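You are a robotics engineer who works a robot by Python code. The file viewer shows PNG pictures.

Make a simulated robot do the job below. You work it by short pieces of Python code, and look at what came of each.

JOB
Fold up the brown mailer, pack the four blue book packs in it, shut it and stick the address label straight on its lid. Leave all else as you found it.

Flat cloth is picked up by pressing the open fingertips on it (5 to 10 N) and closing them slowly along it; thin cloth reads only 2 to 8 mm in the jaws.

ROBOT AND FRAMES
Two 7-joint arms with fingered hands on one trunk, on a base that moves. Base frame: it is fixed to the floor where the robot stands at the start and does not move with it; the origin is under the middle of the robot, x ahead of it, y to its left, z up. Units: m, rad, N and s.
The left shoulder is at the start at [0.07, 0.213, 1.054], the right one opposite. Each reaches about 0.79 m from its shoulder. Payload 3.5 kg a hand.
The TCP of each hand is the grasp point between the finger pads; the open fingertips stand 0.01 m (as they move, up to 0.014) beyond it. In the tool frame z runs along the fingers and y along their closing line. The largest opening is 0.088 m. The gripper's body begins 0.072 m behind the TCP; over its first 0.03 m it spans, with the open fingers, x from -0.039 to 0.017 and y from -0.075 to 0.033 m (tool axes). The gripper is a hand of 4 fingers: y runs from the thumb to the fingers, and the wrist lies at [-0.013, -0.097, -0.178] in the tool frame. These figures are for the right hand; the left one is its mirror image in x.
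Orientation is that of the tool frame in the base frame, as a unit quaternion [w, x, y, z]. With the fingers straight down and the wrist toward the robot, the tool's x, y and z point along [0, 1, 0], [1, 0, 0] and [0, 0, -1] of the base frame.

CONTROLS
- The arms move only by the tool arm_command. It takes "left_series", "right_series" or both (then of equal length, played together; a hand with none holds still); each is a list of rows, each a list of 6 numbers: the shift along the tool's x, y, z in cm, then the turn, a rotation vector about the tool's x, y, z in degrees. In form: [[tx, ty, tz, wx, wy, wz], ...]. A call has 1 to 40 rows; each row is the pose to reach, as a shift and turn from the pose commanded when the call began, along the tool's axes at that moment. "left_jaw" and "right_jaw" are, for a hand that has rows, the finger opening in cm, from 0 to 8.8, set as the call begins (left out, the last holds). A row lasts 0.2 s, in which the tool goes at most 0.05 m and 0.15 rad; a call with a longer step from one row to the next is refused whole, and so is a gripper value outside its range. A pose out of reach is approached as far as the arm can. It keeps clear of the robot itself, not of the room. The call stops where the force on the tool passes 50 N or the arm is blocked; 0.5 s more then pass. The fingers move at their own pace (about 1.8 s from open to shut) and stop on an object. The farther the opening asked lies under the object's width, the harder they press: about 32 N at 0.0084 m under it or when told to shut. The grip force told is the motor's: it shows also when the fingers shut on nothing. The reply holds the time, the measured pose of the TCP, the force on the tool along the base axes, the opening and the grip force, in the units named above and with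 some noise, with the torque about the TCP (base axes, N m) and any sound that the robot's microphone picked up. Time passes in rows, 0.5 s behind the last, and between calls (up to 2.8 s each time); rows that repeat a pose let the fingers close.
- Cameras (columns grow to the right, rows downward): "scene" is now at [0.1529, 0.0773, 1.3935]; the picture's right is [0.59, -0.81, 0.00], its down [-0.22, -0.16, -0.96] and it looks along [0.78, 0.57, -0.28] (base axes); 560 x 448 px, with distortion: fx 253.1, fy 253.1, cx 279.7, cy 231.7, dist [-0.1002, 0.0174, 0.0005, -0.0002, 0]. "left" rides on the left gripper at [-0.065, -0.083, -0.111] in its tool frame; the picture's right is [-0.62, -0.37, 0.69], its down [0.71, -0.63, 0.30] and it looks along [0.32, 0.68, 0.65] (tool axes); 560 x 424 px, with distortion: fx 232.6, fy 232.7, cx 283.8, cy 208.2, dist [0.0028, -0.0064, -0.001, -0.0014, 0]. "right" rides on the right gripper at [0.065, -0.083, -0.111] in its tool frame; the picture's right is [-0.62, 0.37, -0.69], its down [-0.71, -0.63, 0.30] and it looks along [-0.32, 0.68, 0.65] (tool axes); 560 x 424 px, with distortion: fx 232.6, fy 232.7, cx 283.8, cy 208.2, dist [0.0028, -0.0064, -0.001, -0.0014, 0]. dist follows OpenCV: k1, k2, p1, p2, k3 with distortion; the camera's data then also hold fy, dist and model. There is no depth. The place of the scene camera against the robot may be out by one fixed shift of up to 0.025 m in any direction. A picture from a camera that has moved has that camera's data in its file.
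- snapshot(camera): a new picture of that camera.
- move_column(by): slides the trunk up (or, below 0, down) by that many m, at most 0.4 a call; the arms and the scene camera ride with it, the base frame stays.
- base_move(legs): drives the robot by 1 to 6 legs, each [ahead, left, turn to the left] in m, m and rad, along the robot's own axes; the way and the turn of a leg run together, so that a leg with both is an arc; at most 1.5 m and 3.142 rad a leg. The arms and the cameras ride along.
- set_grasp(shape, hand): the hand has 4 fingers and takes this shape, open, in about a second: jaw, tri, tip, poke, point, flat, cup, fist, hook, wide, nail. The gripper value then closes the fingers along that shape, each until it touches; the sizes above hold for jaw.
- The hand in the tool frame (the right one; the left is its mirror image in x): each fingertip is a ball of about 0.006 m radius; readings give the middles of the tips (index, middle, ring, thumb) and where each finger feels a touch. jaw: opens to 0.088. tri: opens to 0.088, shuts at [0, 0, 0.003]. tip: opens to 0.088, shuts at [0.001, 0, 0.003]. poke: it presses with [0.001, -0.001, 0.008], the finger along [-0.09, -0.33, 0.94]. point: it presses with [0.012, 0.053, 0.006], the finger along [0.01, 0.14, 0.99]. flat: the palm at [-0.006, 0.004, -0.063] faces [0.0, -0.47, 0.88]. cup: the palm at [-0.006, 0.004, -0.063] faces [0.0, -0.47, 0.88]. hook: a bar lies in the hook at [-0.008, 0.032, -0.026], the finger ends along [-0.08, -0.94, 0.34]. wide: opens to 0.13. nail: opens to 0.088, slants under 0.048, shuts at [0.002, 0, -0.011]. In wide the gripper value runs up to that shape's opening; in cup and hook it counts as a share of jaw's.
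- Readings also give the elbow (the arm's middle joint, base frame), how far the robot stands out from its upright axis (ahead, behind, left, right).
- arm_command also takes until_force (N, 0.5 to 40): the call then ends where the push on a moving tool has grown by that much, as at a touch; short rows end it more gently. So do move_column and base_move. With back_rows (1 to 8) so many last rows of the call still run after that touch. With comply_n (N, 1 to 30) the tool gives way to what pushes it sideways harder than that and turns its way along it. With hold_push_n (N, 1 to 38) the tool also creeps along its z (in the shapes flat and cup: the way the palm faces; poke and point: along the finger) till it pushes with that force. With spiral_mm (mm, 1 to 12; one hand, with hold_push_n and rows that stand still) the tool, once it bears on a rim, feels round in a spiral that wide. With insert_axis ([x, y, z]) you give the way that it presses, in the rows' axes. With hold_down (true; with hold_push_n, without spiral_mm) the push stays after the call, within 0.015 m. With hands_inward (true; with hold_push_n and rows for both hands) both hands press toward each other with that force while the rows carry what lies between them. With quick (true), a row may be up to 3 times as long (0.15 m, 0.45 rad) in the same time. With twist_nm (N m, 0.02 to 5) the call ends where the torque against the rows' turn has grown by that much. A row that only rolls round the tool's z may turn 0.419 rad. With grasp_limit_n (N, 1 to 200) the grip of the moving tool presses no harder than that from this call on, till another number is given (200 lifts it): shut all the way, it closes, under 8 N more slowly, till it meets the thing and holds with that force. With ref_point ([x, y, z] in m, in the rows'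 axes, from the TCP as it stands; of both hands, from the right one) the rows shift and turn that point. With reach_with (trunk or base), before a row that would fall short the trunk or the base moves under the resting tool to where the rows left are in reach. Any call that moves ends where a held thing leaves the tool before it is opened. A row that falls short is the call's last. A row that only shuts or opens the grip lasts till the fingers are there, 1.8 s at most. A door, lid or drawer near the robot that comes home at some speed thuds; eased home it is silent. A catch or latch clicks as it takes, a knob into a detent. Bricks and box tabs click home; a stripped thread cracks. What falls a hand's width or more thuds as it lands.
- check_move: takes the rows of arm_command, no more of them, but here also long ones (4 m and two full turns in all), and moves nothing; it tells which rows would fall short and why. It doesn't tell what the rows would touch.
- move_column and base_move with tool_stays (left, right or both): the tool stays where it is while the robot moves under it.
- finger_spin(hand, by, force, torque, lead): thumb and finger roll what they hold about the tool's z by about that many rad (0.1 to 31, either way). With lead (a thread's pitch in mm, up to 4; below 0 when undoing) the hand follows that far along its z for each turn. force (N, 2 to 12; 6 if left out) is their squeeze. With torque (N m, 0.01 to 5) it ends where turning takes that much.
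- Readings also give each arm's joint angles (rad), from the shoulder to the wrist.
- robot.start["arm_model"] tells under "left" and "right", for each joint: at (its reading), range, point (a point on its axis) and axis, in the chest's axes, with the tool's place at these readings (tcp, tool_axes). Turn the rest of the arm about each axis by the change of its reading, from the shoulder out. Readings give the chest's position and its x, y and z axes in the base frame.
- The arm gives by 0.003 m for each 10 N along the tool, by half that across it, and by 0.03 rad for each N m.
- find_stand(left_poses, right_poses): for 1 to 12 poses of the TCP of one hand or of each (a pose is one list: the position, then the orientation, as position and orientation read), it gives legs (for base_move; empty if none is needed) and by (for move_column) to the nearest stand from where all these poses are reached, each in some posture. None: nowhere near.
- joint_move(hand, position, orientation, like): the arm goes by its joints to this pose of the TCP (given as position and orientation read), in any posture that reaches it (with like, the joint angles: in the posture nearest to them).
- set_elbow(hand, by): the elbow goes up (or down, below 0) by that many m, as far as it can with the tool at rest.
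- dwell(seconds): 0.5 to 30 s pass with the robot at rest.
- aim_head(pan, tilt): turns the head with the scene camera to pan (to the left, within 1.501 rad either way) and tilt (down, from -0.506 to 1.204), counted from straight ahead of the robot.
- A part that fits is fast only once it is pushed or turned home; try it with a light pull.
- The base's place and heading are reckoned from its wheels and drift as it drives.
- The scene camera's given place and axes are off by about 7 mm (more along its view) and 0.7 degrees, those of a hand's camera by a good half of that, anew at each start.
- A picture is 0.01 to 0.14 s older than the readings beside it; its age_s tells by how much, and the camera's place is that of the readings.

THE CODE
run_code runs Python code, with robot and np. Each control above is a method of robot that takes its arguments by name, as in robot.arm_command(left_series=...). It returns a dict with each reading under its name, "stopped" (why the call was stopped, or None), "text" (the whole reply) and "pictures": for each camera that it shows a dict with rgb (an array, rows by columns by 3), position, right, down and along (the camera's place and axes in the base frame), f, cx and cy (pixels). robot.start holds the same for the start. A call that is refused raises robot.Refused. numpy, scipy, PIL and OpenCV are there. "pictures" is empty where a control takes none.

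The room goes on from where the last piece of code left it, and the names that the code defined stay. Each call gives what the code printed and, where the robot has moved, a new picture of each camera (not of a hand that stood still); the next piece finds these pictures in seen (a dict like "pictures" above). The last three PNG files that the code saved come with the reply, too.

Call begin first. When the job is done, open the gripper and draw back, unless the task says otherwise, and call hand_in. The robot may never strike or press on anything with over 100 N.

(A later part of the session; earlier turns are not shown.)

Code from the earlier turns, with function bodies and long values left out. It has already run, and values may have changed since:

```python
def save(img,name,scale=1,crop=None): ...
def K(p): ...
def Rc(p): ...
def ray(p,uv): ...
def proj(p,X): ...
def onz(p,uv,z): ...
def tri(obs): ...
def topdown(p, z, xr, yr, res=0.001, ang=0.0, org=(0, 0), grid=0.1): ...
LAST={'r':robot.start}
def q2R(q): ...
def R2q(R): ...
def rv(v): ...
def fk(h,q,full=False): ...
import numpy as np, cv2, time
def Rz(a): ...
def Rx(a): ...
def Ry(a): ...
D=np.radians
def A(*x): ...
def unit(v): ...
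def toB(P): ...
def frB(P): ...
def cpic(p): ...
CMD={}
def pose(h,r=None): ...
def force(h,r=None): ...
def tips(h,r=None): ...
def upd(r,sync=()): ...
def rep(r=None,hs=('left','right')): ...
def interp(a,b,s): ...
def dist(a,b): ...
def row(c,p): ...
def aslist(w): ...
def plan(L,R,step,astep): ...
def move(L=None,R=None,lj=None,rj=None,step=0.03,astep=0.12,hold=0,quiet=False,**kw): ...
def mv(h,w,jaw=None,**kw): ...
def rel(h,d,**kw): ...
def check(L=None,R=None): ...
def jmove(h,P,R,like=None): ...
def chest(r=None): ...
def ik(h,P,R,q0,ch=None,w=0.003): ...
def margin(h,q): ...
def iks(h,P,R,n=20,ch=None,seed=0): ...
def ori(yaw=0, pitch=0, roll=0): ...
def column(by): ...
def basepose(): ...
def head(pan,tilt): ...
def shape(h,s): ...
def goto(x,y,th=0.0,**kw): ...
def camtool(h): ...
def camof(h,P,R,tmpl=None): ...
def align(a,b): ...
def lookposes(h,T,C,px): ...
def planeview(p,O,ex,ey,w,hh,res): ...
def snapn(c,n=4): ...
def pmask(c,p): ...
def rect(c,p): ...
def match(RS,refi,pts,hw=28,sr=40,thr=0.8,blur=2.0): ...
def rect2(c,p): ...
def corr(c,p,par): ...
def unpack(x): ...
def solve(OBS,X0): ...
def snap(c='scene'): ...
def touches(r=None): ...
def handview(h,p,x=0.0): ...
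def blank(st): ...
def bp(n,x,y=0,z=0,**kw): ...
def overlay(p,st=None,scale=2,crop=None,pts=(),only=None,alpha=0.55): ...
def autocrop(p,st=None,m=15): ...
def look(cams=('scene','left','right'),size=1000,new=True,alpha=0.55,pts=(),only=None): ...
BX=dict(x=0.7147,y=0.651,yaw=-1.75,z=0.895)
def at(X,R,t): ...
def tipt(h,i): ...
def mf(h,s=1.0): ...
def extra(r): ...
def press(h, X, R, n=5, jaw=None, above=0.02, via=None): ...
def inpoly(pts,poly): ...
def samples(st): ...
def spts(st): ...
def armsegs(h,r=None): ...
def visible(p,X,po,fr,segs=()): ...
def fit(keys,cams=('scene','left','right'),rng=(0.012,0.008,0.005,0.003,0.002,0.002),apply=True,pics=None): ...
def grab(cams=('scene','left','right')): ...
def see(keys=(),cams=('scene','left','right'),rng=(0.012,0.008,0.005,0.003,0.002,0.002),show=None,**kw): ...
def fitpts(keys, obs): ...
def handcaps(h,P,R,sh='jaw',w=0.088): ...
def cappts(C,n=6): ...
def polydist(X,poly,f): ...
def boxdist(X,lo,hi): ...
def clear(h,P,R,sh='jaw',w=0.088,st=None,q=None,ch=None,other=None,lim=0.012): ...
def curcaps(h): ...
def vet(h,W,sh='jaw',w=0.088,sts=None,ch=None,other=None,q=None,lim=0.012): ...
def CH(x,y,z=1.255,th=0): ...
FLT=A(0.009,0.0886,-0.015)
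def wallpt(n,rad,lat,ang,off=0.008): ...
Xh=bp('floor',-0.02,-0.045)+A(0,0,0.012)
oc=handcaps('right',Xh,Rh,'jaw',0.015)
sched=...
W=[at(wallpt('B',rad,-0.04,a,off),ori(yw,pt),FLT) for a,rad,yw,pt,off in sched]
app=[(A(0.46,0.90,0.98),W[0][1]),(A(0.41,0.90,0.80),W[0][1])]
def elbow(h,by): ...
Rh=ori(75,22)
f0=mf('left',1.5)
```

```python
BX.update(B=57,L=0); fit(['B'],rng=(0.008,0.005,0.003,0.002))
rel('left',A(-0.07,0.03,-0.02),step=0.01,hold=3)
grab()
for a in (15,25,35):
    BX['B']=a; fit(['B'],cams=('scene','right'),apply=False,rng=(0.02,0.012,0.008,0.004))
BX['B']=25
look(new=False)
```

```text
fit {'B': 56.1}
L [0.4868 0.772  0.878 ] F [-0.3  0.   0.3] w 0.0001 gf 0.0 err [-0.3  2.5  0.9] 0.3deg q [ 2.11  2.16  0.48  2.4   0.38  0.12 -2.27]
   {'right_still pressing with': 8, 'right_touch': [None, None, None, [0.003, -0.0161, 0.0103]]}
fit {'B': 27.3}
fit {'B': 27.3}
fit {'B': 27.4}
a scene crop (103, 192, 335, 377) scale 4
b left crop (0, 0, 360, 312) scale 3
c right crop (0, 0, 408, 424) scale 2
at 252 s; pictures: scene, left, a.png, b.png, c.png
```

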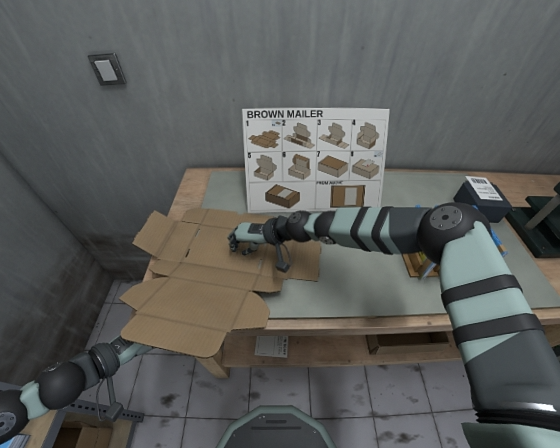

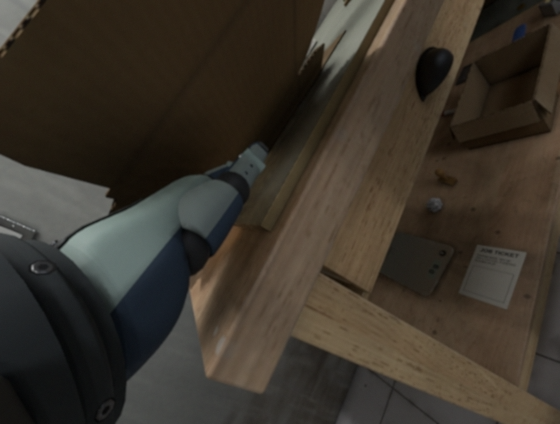

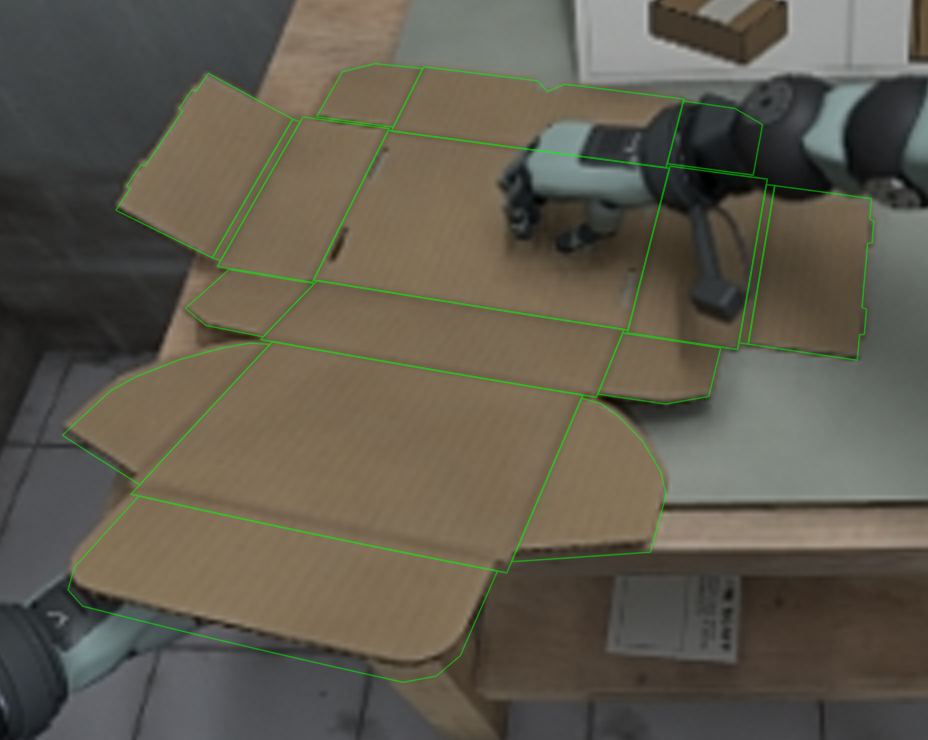

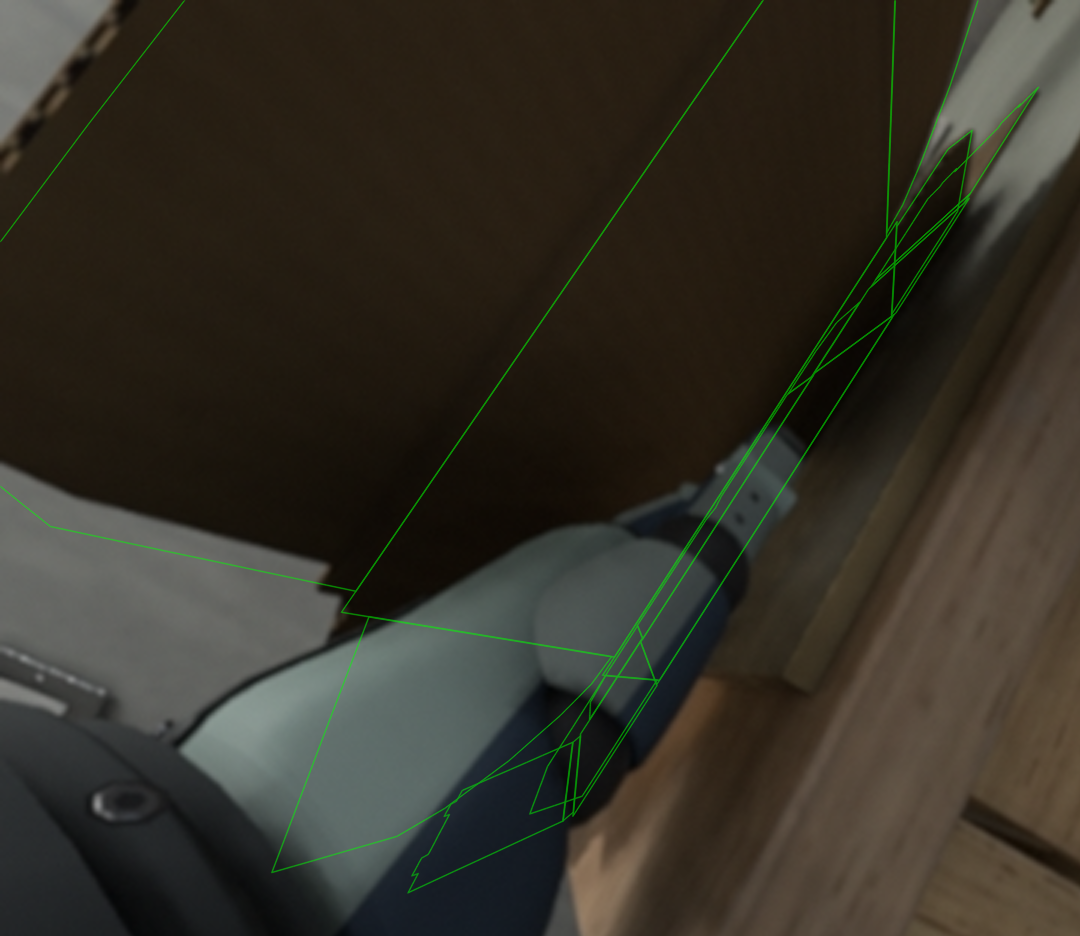

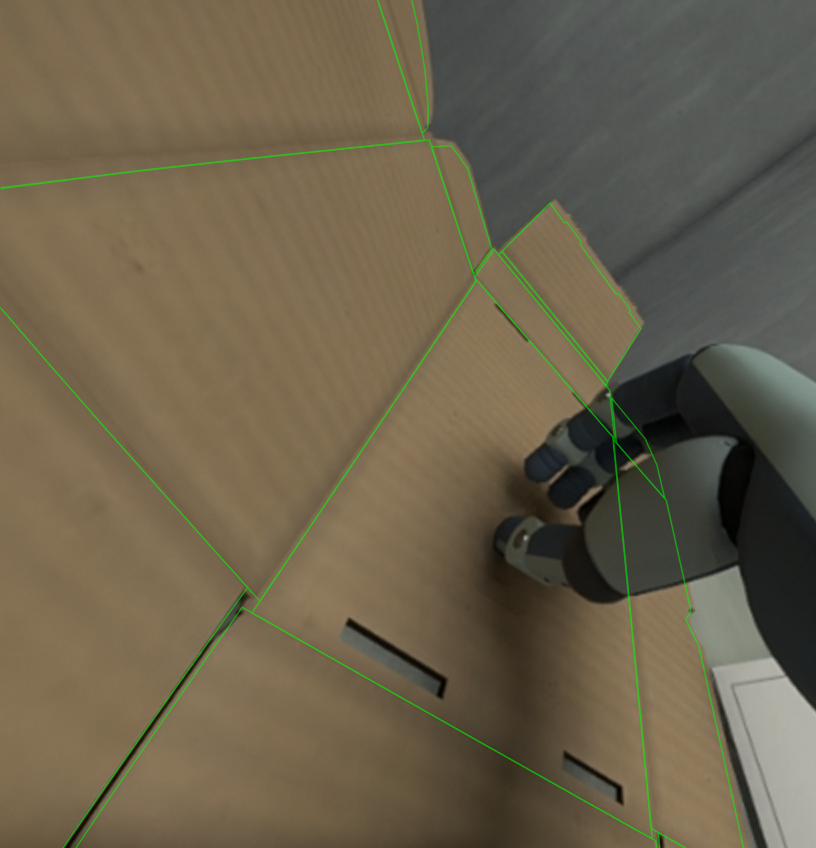

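```python
BX.update(B=27.3,L=3)
move(L=(A(0.44,0.86,0.88),CMD['left'][1]),R=(CMD['right'][0]+A(0,0,0.03),CMD['right'][1]),rj=8.8,hold=5)
def slide(h,x,y,yaw,n=6,step=0.008):
    # carry the blank under the pressing hand to the pose x,y,yaw
    P,R=pose(h); CMD[h]=(P,R); c0=A(BX['x'],BX['y'],0); W=[]
    for s in np.linspace(0,1,7)[1:]:
        Q=Rz(D(yaw-BX['yaw'])*s); W.append((c0+(A(x,y,0)-c0)*s+Q@(P-c0),Q@R))
    r=mv(h,W,step=step,astep=0.05,hold_push_n=n); BX.update(x=x,y=y,yaw=yaw); return r
Rh=ori(70,-1)
press('right',bp('floor',0.0,-0.015),Rh,n=6)
slide('right',0.675,0.575,0)
see(['x','y','yaw','B'],cams=('scene','right'),rng=(0.02,0.012,0.008,0.005,0.003,0.002))
```

```text
L [0.4389 0.8637 0.881 ] F [-0.  -0.5 -0.5] w 0.0001 gf 0.0 err [-1.1  3.7  1. ] 0.3deg q [ 1.82  2.32  0.87  2.25  0.51 -0.27 -2.34]
R [0.7121 0.6166 0.9352] F [0.6 0.3 1.4] w 0.0808 gf 0.2 err [-0.2  0.5 -4.8] 0.3deg q [ 1.71  0.22  0.87  1.36 -0.14 -0.25 -1.41]
STOPPED: stopped in row 3 (right hand): the force on the tool changed by as much as was asked; the commanded pose now lies on the row's line, as far along as the tool got
R [0.7317 0.6391 0.9056] F [-0.1 -0.3  1. ] w 0.0802 gf 0.1 err [0. 0. 0.] 0.0deg q [ 1.75 -0.14  0.77  0.98  0.21 -0.45 -1.18]
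   {'right_touch': [None, [-0.0073, 0.0515, 0.0084], None, None]}
R [0.7328 0.6386 0.9035] F [ 0.  -2.1  5.7] w 0.0803 gf 0.0 err [0. 0. 0.] 0.0deg q [ 1.75 -0.14  0.77  0.98  0.21 -0.44 -1.18]
   {'right_still pressing with': 6, 'right_touch': [None, [-0.0083, 0.052, 0.0093], None, None]}
R [0.6754 0.5618 0.9035] F [1.5 1.6 6.4] w 0.0809 gf 0.0 err [0. 0. 0.] 0.0deg q [ 1.9   0.12  0.7   1.45  0.08 -0.35 -1.35]
   {'right_touch': [None, [-0.009, 0.0531, 0.0094], None, None]}
fit {'x': 0.681, 'y': 0.5815, 'yaw': 0.6, 'B': 23.9}
a scene crop (134, 208, 367, 405) scale 4
b right crop (35, 0, 387, 424) scale 2
at 264 s; pictures: scene, right, left, a.png, b.png
```

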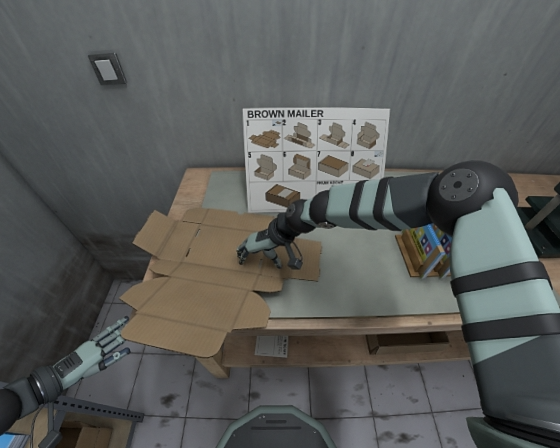

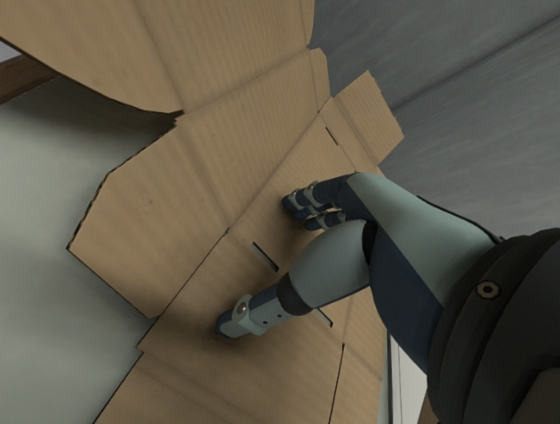

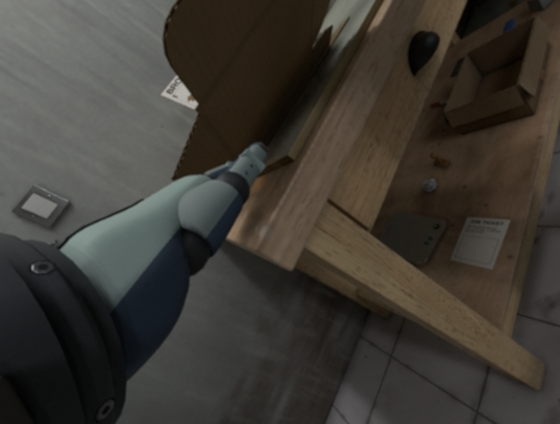

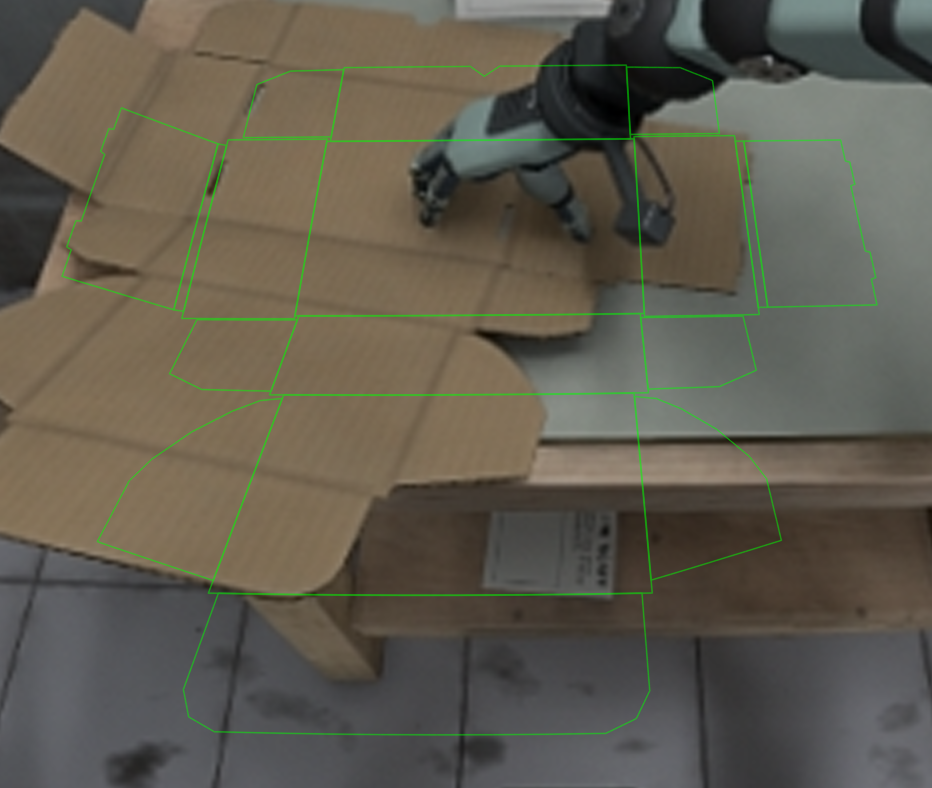

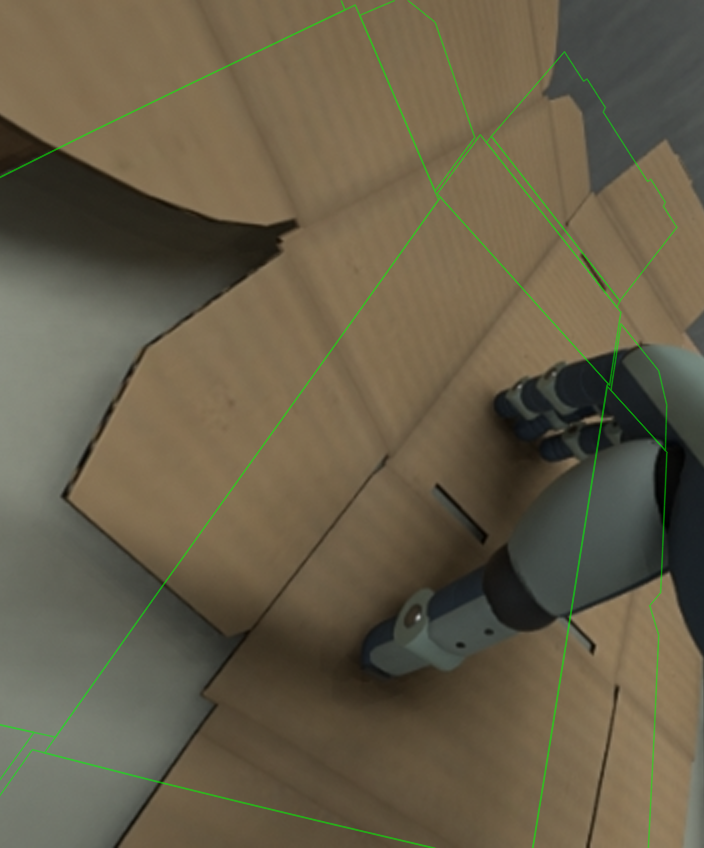

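```python
BX.update(x=0.7344,y=0.6545,yaw=-10,B=27.3)
rel('right',A(0,0,0.04)); shape('right','wide')
see(['x','y','yaw','B'],cams=('scene','right'),show=('scene',))
Rh=ori(72,1)
press('right',bp('floor',0.0,-0.012),Rh,n=8); print(LAST['r']['right_fingertips'])
b0=dict(BX)
slide('right',0.715,0.63,-7,n=8)
print(mf('right'))
grab(('scene','right')); look(('scene',),new=False)
```

```text
R [0.6752 0.5607 0.9419] F [-0.1  0.2  0.7] w 0.0804 gf 0.0 err [-0.2 -1.1 -1.6] 0.8deg q [ 1.99  0.13  0.71  1.48  0.11 -0.4  -1.3 ]
fit {'x': 0.7339, 'y': 0.6535, 'yaw': -10.0, 'B': 25.6}
a scene crop (102, 192, 336, 371) scale 4
STOPPED: stopped in row 4 (right hand): the force on the tool changed by as much as was asked; the commanded pose now lies on the row's line, as far along as the tool got
R [0.7309 0.6401 0.8881] F [-0.2  0.4  0.8] w 0.1299 gf 0.0 err [0. 0. 0.] 0.0deg q [ 1.71 -0.16  0.71  0.94  0.12 -0.47 -1.18]
   {'right_touch': [None, [-0.0099, 0.0728, -0.0064], None, None]}
R [0.732  0.6387 0.8876] F [-1.2 -1.3  8.9] w 0.1299 gf 0.1 err [0. 0. 0.] 0.0deg q [ 1.71 -0.15  0.71  0.94  0.11 -0.46 -1.18]
   {'right_still pressing with': 8, 'right_touch': [None, [-0.0082, 0.0749, -0.0065], None, [0.0006, -0.0719, -0.0071]]}
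[[0.0057, 0.0699, -0.012], [-0.0097, 0.0726, -0.0122], [-0.0237, 0.0707, -0.0138], [0.001, -0.0711, -0.0132]]
R [0.7147 0.6167 0.8876] F [2.6 2.3 6.9] w 0.1296 gf 0.2 err [0. 0. 0.] 0.0deg q [ 1.76 -0.06  0.7   1.12  0.06 -0.41 -1.22]
   {'right_touch': [None, [-0.0088, 0.0754, -0.0065], None, [0.0001, -0.0715, -0.0091]]}
[2.3435 2.1267 6.97  ]
a scene crop (113, 197, 345, 383) scale 4
at 277 s; pictures: scene, right, a.png
```

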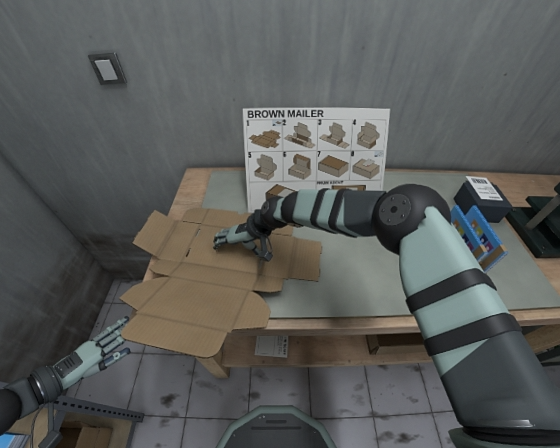

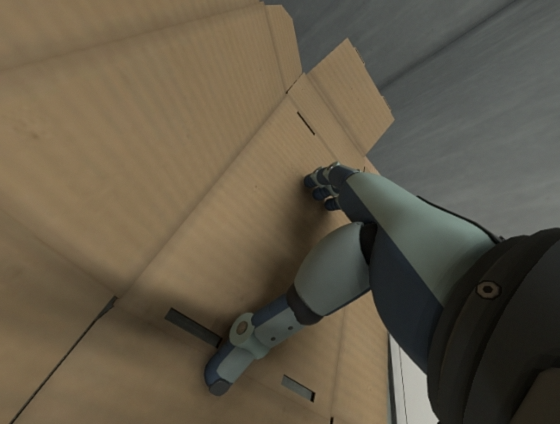

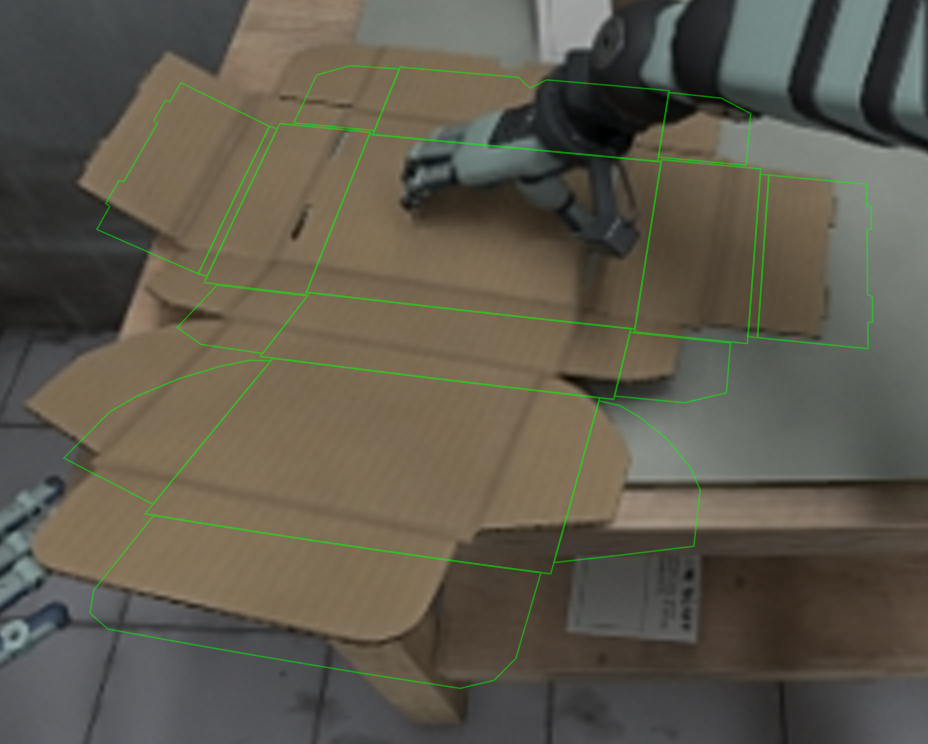

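```python
BX.update(b0)
rel('right',A(0,0,0.03))
Rh=ori(72,10)
Xh=bp('floor',-0.02,-0.01)+Rz(D(72))@A(0.071,0,0)
press('right',Xh,Rh,n=5)
slide('right',0.715,0.63,-10,n=5)
print(mf('right'))
grab(('scene','right')); look(('scene',),new=False)
```

```text
R [0.7136 0.6143 0.9128] F [ 0.5 -0.6 -0.7] w 0.1296 gf 0.0 err [-1.1 -2.4 -4.8] 0.7deg q [ 1.83 -0.05  0.71  1.17  0.08 -0.43 -1.19]
STOPPED: stopped in row 3 (right hand): the force on the tool changed by as much as was asked; the commanded pose now lies on the row's line, as far along as the tool got
R [0.7346 0.713  0.8974] F [-0.8 -0.2  1.5] w 0.1301 gf 0.1 err [0. 0. 0.] 0.0deg q [ 1.61 -0.28  0.74  0.74  0.02 -0.44 -1.12]
   {'right_touch': [None, None, None, [0.0007, -0.0715, -0.0082]]}
R [0.7343 0.7134 0.8979] F [-0.1 -0.7  5.1] w 0.1297 gf 0.0 err [0. 0. 0.] 0.0deg q [ 1.61 -0.29  0.73  0.73  0.03 -0.45 -1.12]
   {'right_still pressing with': 5, 'right_touch': [None, None, None, [-0.0004, -0.0719, -0.0077]]}
R [0.715  0.6921 0.8972] F [2.4 2.6 6.2] w 0.1299 gf 0.2 err [0. 0. 0.] 0.0deg q [ 1.7  -0.18  0.74  1.    0.   -0.32 -1.12]
   {'right_touch': [None, None, None, [-0.0009, -0.0723, -0.0089]]}
[2.1024 2.1072 6.08  ]
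a scene crop (110, 196, 346, 384) scale 4
at 286 s; pictures: scene, right, a.png
```

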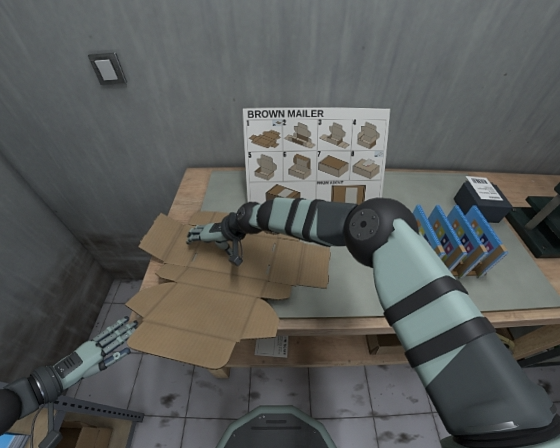

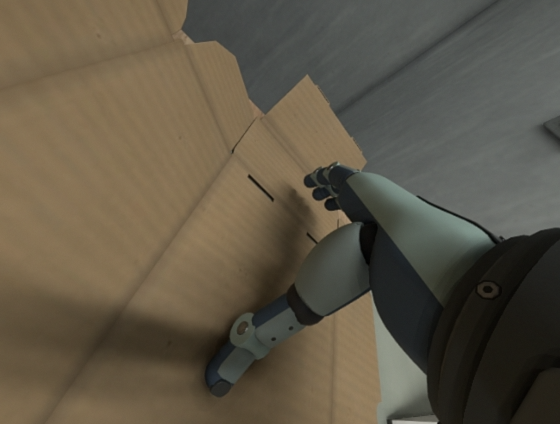

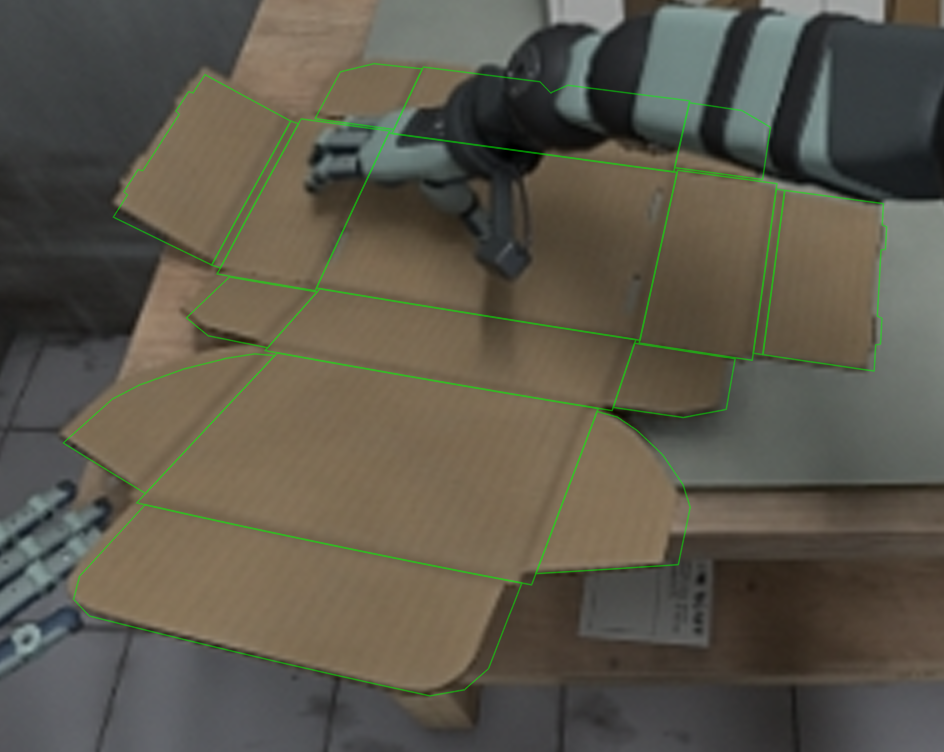

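```python
slide('right',0.675,0.565,-10,n=5)
move(R=[(CMD['right'][0]+A(0,0,0.05),CMD['right'][1]),(A(0.70,0.45,1.02),ori(72,15))])
shape('right','flat')
see(['x','y','yaw','B'],cams=('scene','right'),show=('scene',),rng=(0.02,0.012,0.008,0.005,0.003,0.002))
FRT=A(-0.009,0.0886,-0.015)
Ph=at(bp('floor',0.03,-0.07)+A(0,0,0.007),ori(85+BX['yaw'],16),FRT); oc=handcaps('right',*Ph,'flat')
vet('right',[Ph],'flat')
for a in (100,110,120,130,140): print(a,clear('right',*Ph,'flat',0,{**BX,'B':a}))
sched=[(25,0.13,-55,38,0.025),(45,0.11,-50,33,0.008),(65,0.10,-45,28,0.008),(85,0.09,-35,22,0.008),(105,0.085,-30,12,0.008),(120,0.08,-30,5,0.008),(130,0.08,-30,0,0.008)]
W=[at(wallpt('B',rad,0.03,a,off),ori(yw,pt),FLT) for a,rad,yw,pt,off in sched]
vet('left',W,'flat',sts=[{'B':s[0]} for s in sched],other=oc); check(L=W)
```

```text
R [0.6748 0.6287 0.8972] F [1.8 2.8 6.8] w 0.1299 gf 0.0 err [0. 0. 0.] 0.0deg q [ 1.83  0.02  0.69  1.43 -0.07 -0.13 -1.18]
   {'right_touch': [None, None, None, [-0.0005, -0.0719, -0.0088]]}
R [0.699  0.4461 1.0135] F [-0.3  1.  -0.8] w 0.1299 gf 0.1 err [-1.  -3.9 -6.5] 0.6deg q [ 2.16  0.54  0.52  1.67 -0.2  -0.44 -1.34]
fit {'x': 0.6915, 'y': 0.5845, 'yaw': -12.6, 'B': 24.6}
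a scene crop (124, 200, 364, 403) scale 4
0 [0.672 0.435 0.863] ok [ 1.8  0.5  0.5  1.6 -0.4 -0.3 -1.6] m0.92 {'idxT|floor': -1, 'midT|floor': 0, 'idxT|mat': 2, 'rngT|floor': 3, 'midT|mat': 3, 'rngT|mat': 6}
100 {'idxT|floor': -1, 'midT|floor': 0, 'idxT|mat': 2, 'rngT|floor': 3, 'midT|mat': 3, 'rngT|mat': 6}
110 {'idxT|floor': -1, 'midT|floor': 0, 'idxT|mat': 2, 'rngT|floor': 3, 'midT|mat': 3, 'rngT|mat': 6}
120 {'idxT|floor': -1, 'midT|floor': 0, 'idxT|mat': 2, 'rngT|floor': 3, 'midT|mat': 3, 'rngT|mat': 6}
130 {'idxT|floor': -1, 'midT|floor': 0, 'idxT|mat': 2, 'rngT|floor': 3, 'midT|mat': 3, 'rngT|mat': 6}
140 {'idxT|floor': -1, 'midT|floor': 0, 'th0|Bb': 0, 'idxT|mat': 2, 'rngT|floor': 3, 'midT|mat': 3}
0 [0.451 0.643 0.861] ok [ 2.4  2.5  0.1  2.3  0.6 -0.1 -2.7] m0.07 {}
1 [0.487 0.633 0.906] ok [ 2.6  2.5  0.1  2.5  0.7  0.2 -2.4] m0.04 {'rngT|L': -1, 'midT|L': 3}
2 [0.513 0.625 0.927] MISS 0.008 [ 2.9  2.5  0.1  2.5  0.9  0.4 -2.2] m0.02 {'rngT|L': -1, 'midT|L': 3}
3 [0.535 0.61  0.937] MISS 0.025 [ 2.9  2.5 -0.1  2.5  0.7  0.7 -2.2] m0.02 {'midT|L': 2, 'rngT|L': 2}
4 [0.555 0.601 0.946] OTHER [ 1.2  0.8  1.8  2.5  1.2  0.9 -0.7] m0.03 {'midT|L': 2, 'rngT|L': 4, 'midT|B': 9}
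5 [0.571 0.599 0.946] ok [ 1.3  0.7  1.8  2.4  1.3  0.7 -0.7] m0.15 {'midT|L': 1, 'midT|B': 5, 'rngT|L': 5, 'rngT|B': 10}
6 [0.581 0.597 0.946] ok [ 1.4  0.7  1.8  2.3  1.4  0.6 -0.7] m0.10 {'midT|L': 1, 'midT|B': 5, 'rngT|L': 6, 'rngT|B': 10}
left hand would fall short: row 3, 4, 5, 6, 7 (row 3: joint 4 at its end (1 is at the shoulder); short by 0.011 m and 0.035 rad; another posture of the arm reaches the last pose; with reach_with the robot looks for a place from which the rows are in reach)
left fingertips at the last pose, as now bent (base frame): [[0.351, 0.77, 0.968], [0.357, 0.789, 0.958], [0.356, 0.808, 0.966], [0.315, 0.749, 0.986]]
at 292 s; pictures: scene, right, a.png
```

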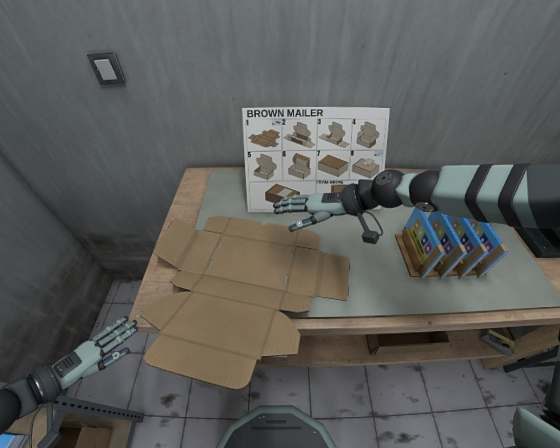

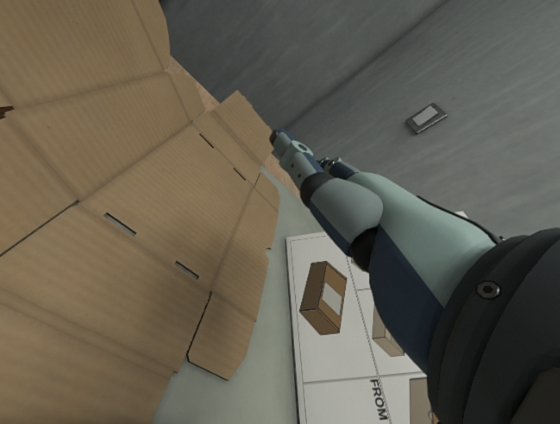

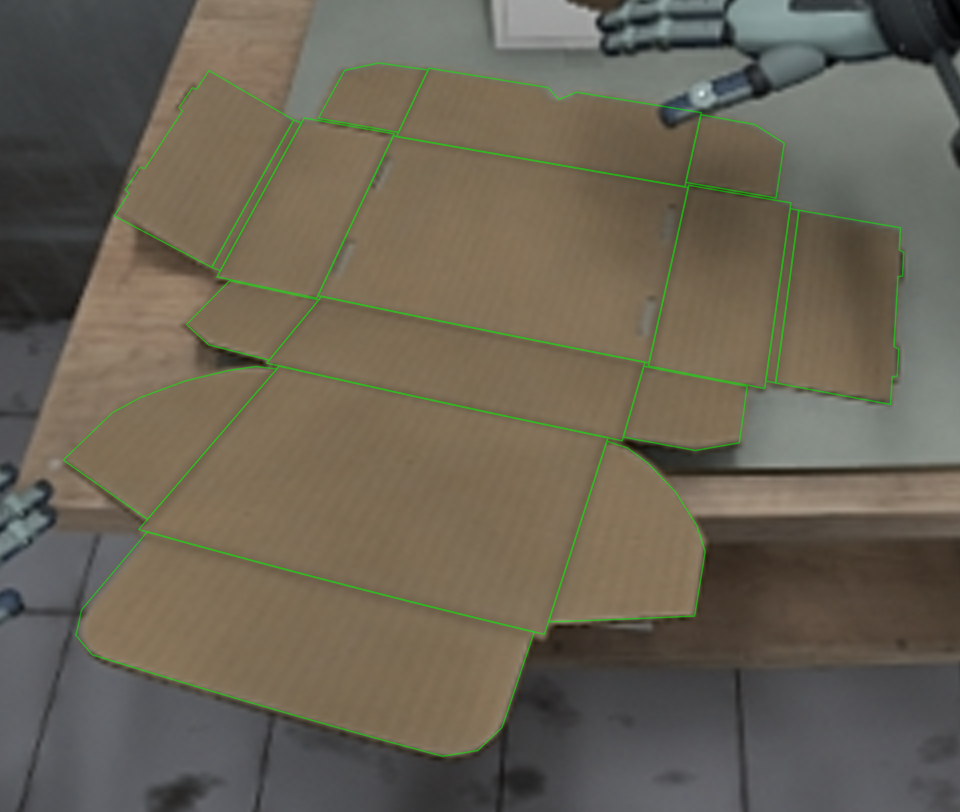

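```python
column(0.075); goto(0.095,0.53,0)
see(['x','y','yaw','B'],cams=('scene','right'),show=('scene',))
Ph=at(bp('floor',0.03,-0.06)+A(0,0,0.007),ori(85+BX['yaw'],16),FRT); oc=handcaps('right',*Ph,'flat')
vet('right',[Ph],'flat')
sched=[(25,0.13,-60,38,0.025),(45,0.11,-55,33,0.008),(65,0.10,-50,28,0.008),(85,0.09,-45,22,0.008),(105,0.085,-42,12,0.008),(120,0.08,-42,5,0.008),(130,0.08,-42,0,0.008)]
W=[at(wallpt('B',rad,0.02,a,off),ori(yw,pt),FLT) for a,rad,yw,pt,off in sched]
app=[(W[0][0]+A(-0.06,0.16,0.0),W[0][1])]
vet('left',app+W,'flat',sts=[{}]+[{'B':s[0]} for s in sched],other=oc,q=A(1,1.4,0.9,2,-0.7,-0.3,-2.3)); check(L=app+W)
```

```text
L [0.4396 0.8635 0.9551] F [-0.2 -0.7  0.5] w 0.0001 gf 0.0 err [0. 0. 0.] 0.0deg q [ 1.82  2.32  0.87  2.25  0.51 -0.27 -2.34]
R [0.6991 0.4448 1.0866] F [ 0.   0.  -0.5] w 0.0805 gf 0.1 err [0. 0. 0.] 0.0deg q [ 2.15  0.55  0.54  1.67 -0.18 -0.43 -1.35]
chest [0.1619 0.5238 1.2698] [-0.833, 0.007]
L [0.3728 0.8703 0.9546] F [-0.5  0.3  0.2] w 0.0001 gf 0.0 err [0. 0. 0.] 0.0deg q [ 1.82  2.32  0.87  2.25  0.51 -0.27 -2.34]
R [0.6323 0.4521 1.0881] F [ 0.3 -0.8 -0.2] w 0.0805 gf 0.1 err [0. 0. 0.] 0.0deg q [ 2.15  0.55  0.54  1.67 -0.18 -0.43 -1.35]
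base [ 0.0981  0.5312 -0.0031] [0.595, 0.265, 0.517, 0.43]
fit {'x': 0.6927, 'y': 0.5841, 'yaw': -12.6, 'B': 24.6}
a scene crop (149, 201, 357, 370) scale 5
0 [0.676 0.444 0.863] ok [ 1.4  0.4  0.7  0.9 -0.4 -0.5 -1.5] m0.76 {'idxT|floor': -1, 'midT|floor': 0, 'idxT|mat': 2, 'rngT|floor': 3, 'midT|mat': 3, 'rngT|mat': 6}
0 [0.398 0.815 0.861] ok [ 0.9  1.3  0.9  1.6 -0.8 -0.7 -2.1] m0.65 {}
1 [0.458 0.655 0.861] ok [ 1.   1.   0.9  1.8 -0.6 -0.3 -2.2] m0.69 {}
2 [0.495 0.647 0.906] ok [ 1.1  1.1  1.   2.  -0.5 -0.  -2.2] m0.51 {'rngT|L': -2, 'midT|L': 3}
3 [0.521 0.639 0.927] ok [ 1.2  1.1  1.   2.1 -0.3  0.2 -2.1] m0.44 {'rngT|L': -2, 'midT|L': 3}
4 [0.546 0.631 0.937] ok [ 1.3  1.   1.1  2.1 -0.1  0.4 -1.9] m0.43 {'rngT|L': -1, 'midT|L': 2}
5 [0.567 0.626 0.946] ok [ 1.5  0.9  1.1  2.   0.2  0.4 -1.5] m0.48 {'rngT|L': 1, 'midT|L': 2, 'midT|B': 9}
6 [0.583 0.624 0.946] ok [ 1.6  0.8  1.1  1.9  0.4  0.4 -1.4] m0.58 {'midT|L': 1, 'rngT|L': 2, 'midT|B': 5, 'rngT|B': 9}
7 [0.594 0.622 0.946] ok [ 1.6  0.7  1.2  1.8  0.6  0.3 -1.3] m0.67 {'midT|L': 1, 'rngT|L': 3, 'midT|B': 5, 'rngT|B': 10}
every row is in reach
left fingertips at the last pose, as now bent (base frame): [[0.351, 0.781, 0.97], [0.362, 0.798, 0.963], [0.363, 0.818, 0.968], [0.311, 0.768, 0.988]]
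at 295 s; pictures: scene, right, left, a.png
```

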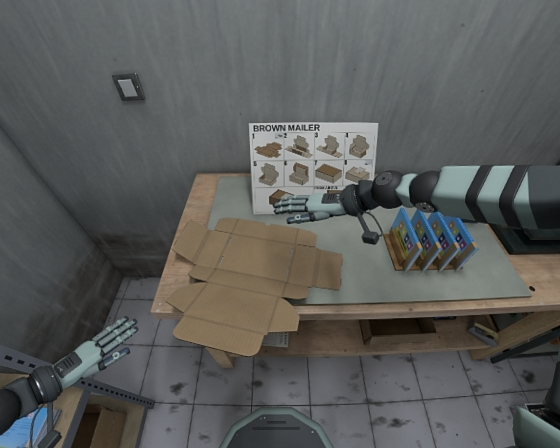

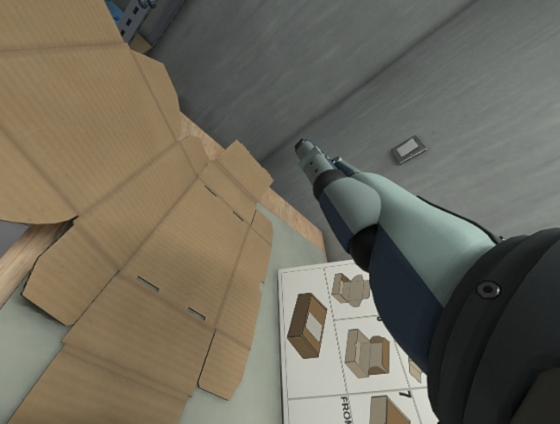

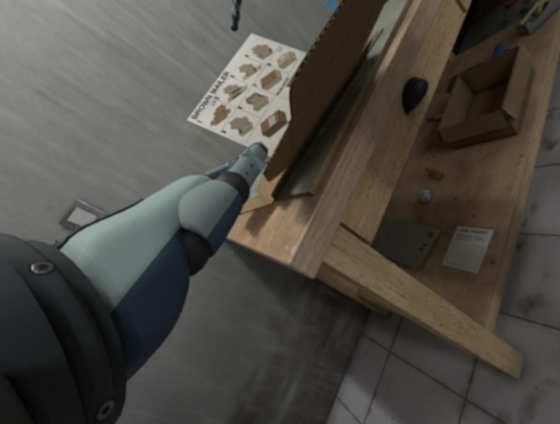

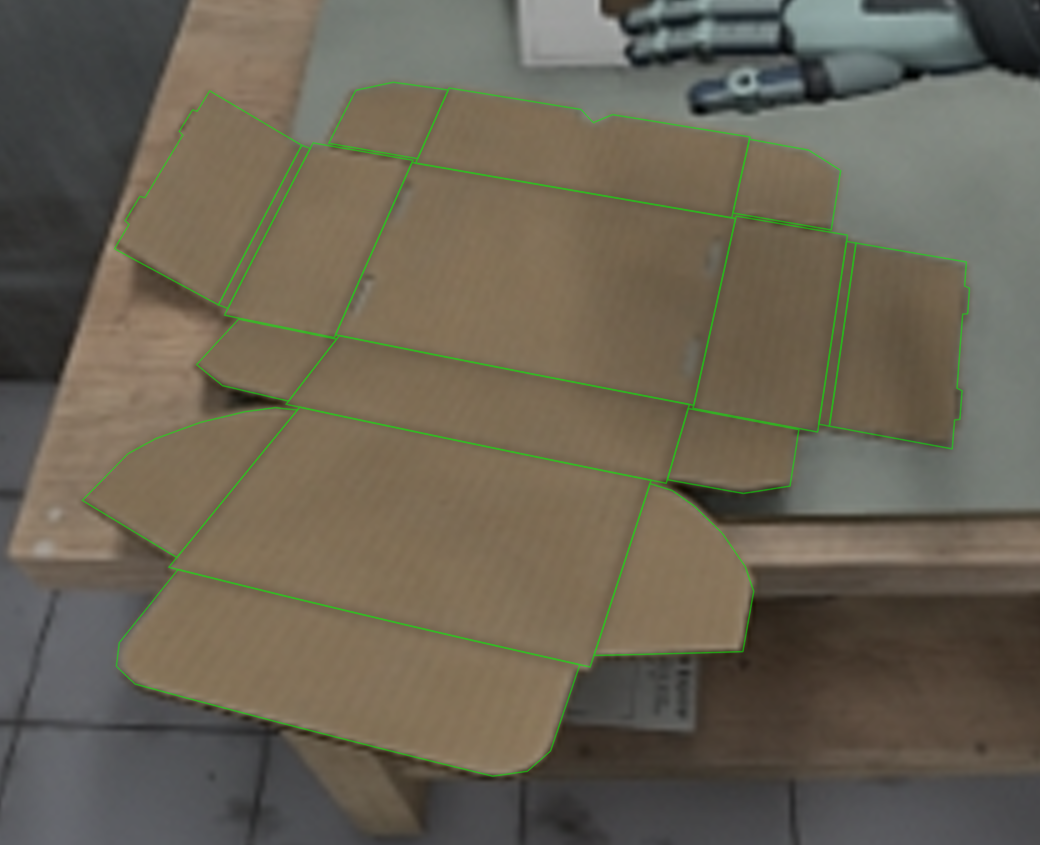

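```python
def pressT(h,X,R,t,n=10,via=(),high=0.05):
    P=at(X+A(0,0,0.006),R,t)[0]
    mv(h,list(via)+[(P+A(0,0,high),R),(P+A(0,0,0.012),R)],hold=2,quiet=True,step=0.025)
    rel(h,A(0,0,-0.025),step=0.002,until_force=2,quiet=True)
    return mv(h,CMD[h],hold=8,hold_push_n=n,hold_down=True)
pressT('right',bp('floor',0.025,-0.06),ori(85+BX['yaw'],14),FRT,n=12); print(tips('right'))
move(L=app+[W[0]],step=0.02); f0=mf('left',1)
for w_,s in zip(W[1:5],sched[1:5]):
    r=move(L=w_,step=0.008,quiet=True); print(s[0],mf('left',1)-f0)
    if r['stopped']: break
BX['B']=105; BX['L']=0; see(['x','y','yaw','B','L'])
```

```text
STOPPED: stopped in row 11 (right hand): the force on the tool changed by as much as was asked; the commanded pose now lies on the row's line, as far along as the tool got
R [0.6718 0.4433 0.8609] F [-0.1 -0.9  1.2] w 0.0805 gf 0.1 err [0. 0. 0.] 0.0deg q [ 1.45  0.34  0.57  0.99 -0.41 -0.5  -1.46]
   {'right_touch': [None, [-0.0088, 0.0887, -0.0132], None, None]}
R [0.6721 0.4433 0.8551] F [ 0.1  0.  12.8] w 0.0 gf 0.1 err [0. 0. 0.] 0.0deg q [ 1.4   0.34  0.6   0.93 -0.45 -0.52 -1.47]
   {'right_still pressing with': 12, 'right_touch': [[0.0102, 0.0812, -0.0193], [-0.0089, 0.0905, -0.0165], [-0.0272, 0.0821, -0.0178], None]}
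[[0.6837 0.515  0.8993]
 [0.7044 0.5189 0.8991]
 [0.7212 0.5053 0.8997]
 [0.6501 0.4869 0.9055]]
L [0.458  0.656  0.8642] F [ 0.2 -0.2  0.8] w 0.0001 gf 0.1 err [-0.1  0.6  3.3] 0.2deg q [ 2.91  2.33 -0.35  1.85  0.5  -0.29 -2.73]
   {'right_still pressing with': 12, 'right_touch': [[0.0099, 0.0795, -0.0164], [-0.009, 0.0875, -0.0125], [-0.0261, 0.0801, -0.0147], None]}
45 [-1.0677  0.2903 -1.49  ]
OFF TARGET left (np.float64(0.02955271471453104), np.float64(0.10974585286120209))
L [0.4968 0.6459 0.9112] F [-0.9  1.8 -1.3] w 0.0001 gf 0.0 err [0. 0. 0.] 0.0deg q [ 2.96  2.56 -0.06  2.    0.82  0.08 -2.62]
   {'left_touch': [None, None, [0.031, 0.0885, -0.0195], None], 'left hand out of reach, approached as far as the arm can': 'row 1 (row 1: joint 1, 2 at its end (1 is at the shoulder); short by 0.004 m and 0.017 rad)', 'right_still pressing with': 12, 'right_touch': [[0.0101, 0.0789, -0.0163], [-0.0093, 0.0878, -0.0121], [-0.0278, 0.0796, -0.0146], None]}
65 [-1.245   0.9255 -0.72  ]
OFF TARGET left (np.float64(0.05736515547295414), np.float64(0.2452541523169489))
L [0.4971 0.6463 0.9105] F [-0.7 -0.3 -0.1] w 0.0001 gf 0.1 err [0. 0. 0.] 0.0deg q [ 2.96  2.56 -0.07  2.    0.82  0.08 -2.62]
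   {'left_touch': [None, None, [0.0315, 0.0885, -0.0193], None], 'left hand out of reach, approached as far as the arm can': 'row 1 (row 1: joint 1, 2 at its end (1 is at the shoulder); short by 0.007 m and 0.035 rad)', 'right_still pressing with': 12, 'right_touch': [[0.0102, 0.079, -0.0169], [-0.0087, 0.0889, -0.0139], None, None]}
85 [-1.0994  0.4819 -0.94  ]
OFF TARGET left (np.float64(0.08149460869190887), np.float64(0.41787206694304757))
L [0.4969 0.646  0.9106] F [-1.7 -0.1 -1. ] w 0.0001 gf 0.1 err [0. 0. 0.] 0.0deg q [ 2.96  2.56 -0.07  2.    0.82  0.08 -2.62]
   {'left_touch': [None, None, [0.0315, 0.088, -0.0193], None], 'left hand out of reach, approached as far as the arm can': 'row 1 (row 1: joint 1, 2 at its end (1 is at the shoulder); short by 0.007 m and 0.035 rad)', 'right_still pressing with': 12, 'right_touch': [[0.0099, 0.0786, -0.0162], [-0.0093, 0.0879, -0.0131], [-0.0274, 0.0796, -0.0149], None]}
105 [-1.2887  0.3607 -0.78  ]
fit {'x': 0.6914, 'y': 0.5849, 'yaw': -12.7, 'B': 105.4, 'L': 4.0}
a scene crop (155, 166, 357, 306) scale 5
b left crop (27, 91, 361, 424) scale 3
c right crop (9, 0, 560, 424) scale 2
at 316 s; pictures: scene, right, left, a.png, b.png, c.png
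```

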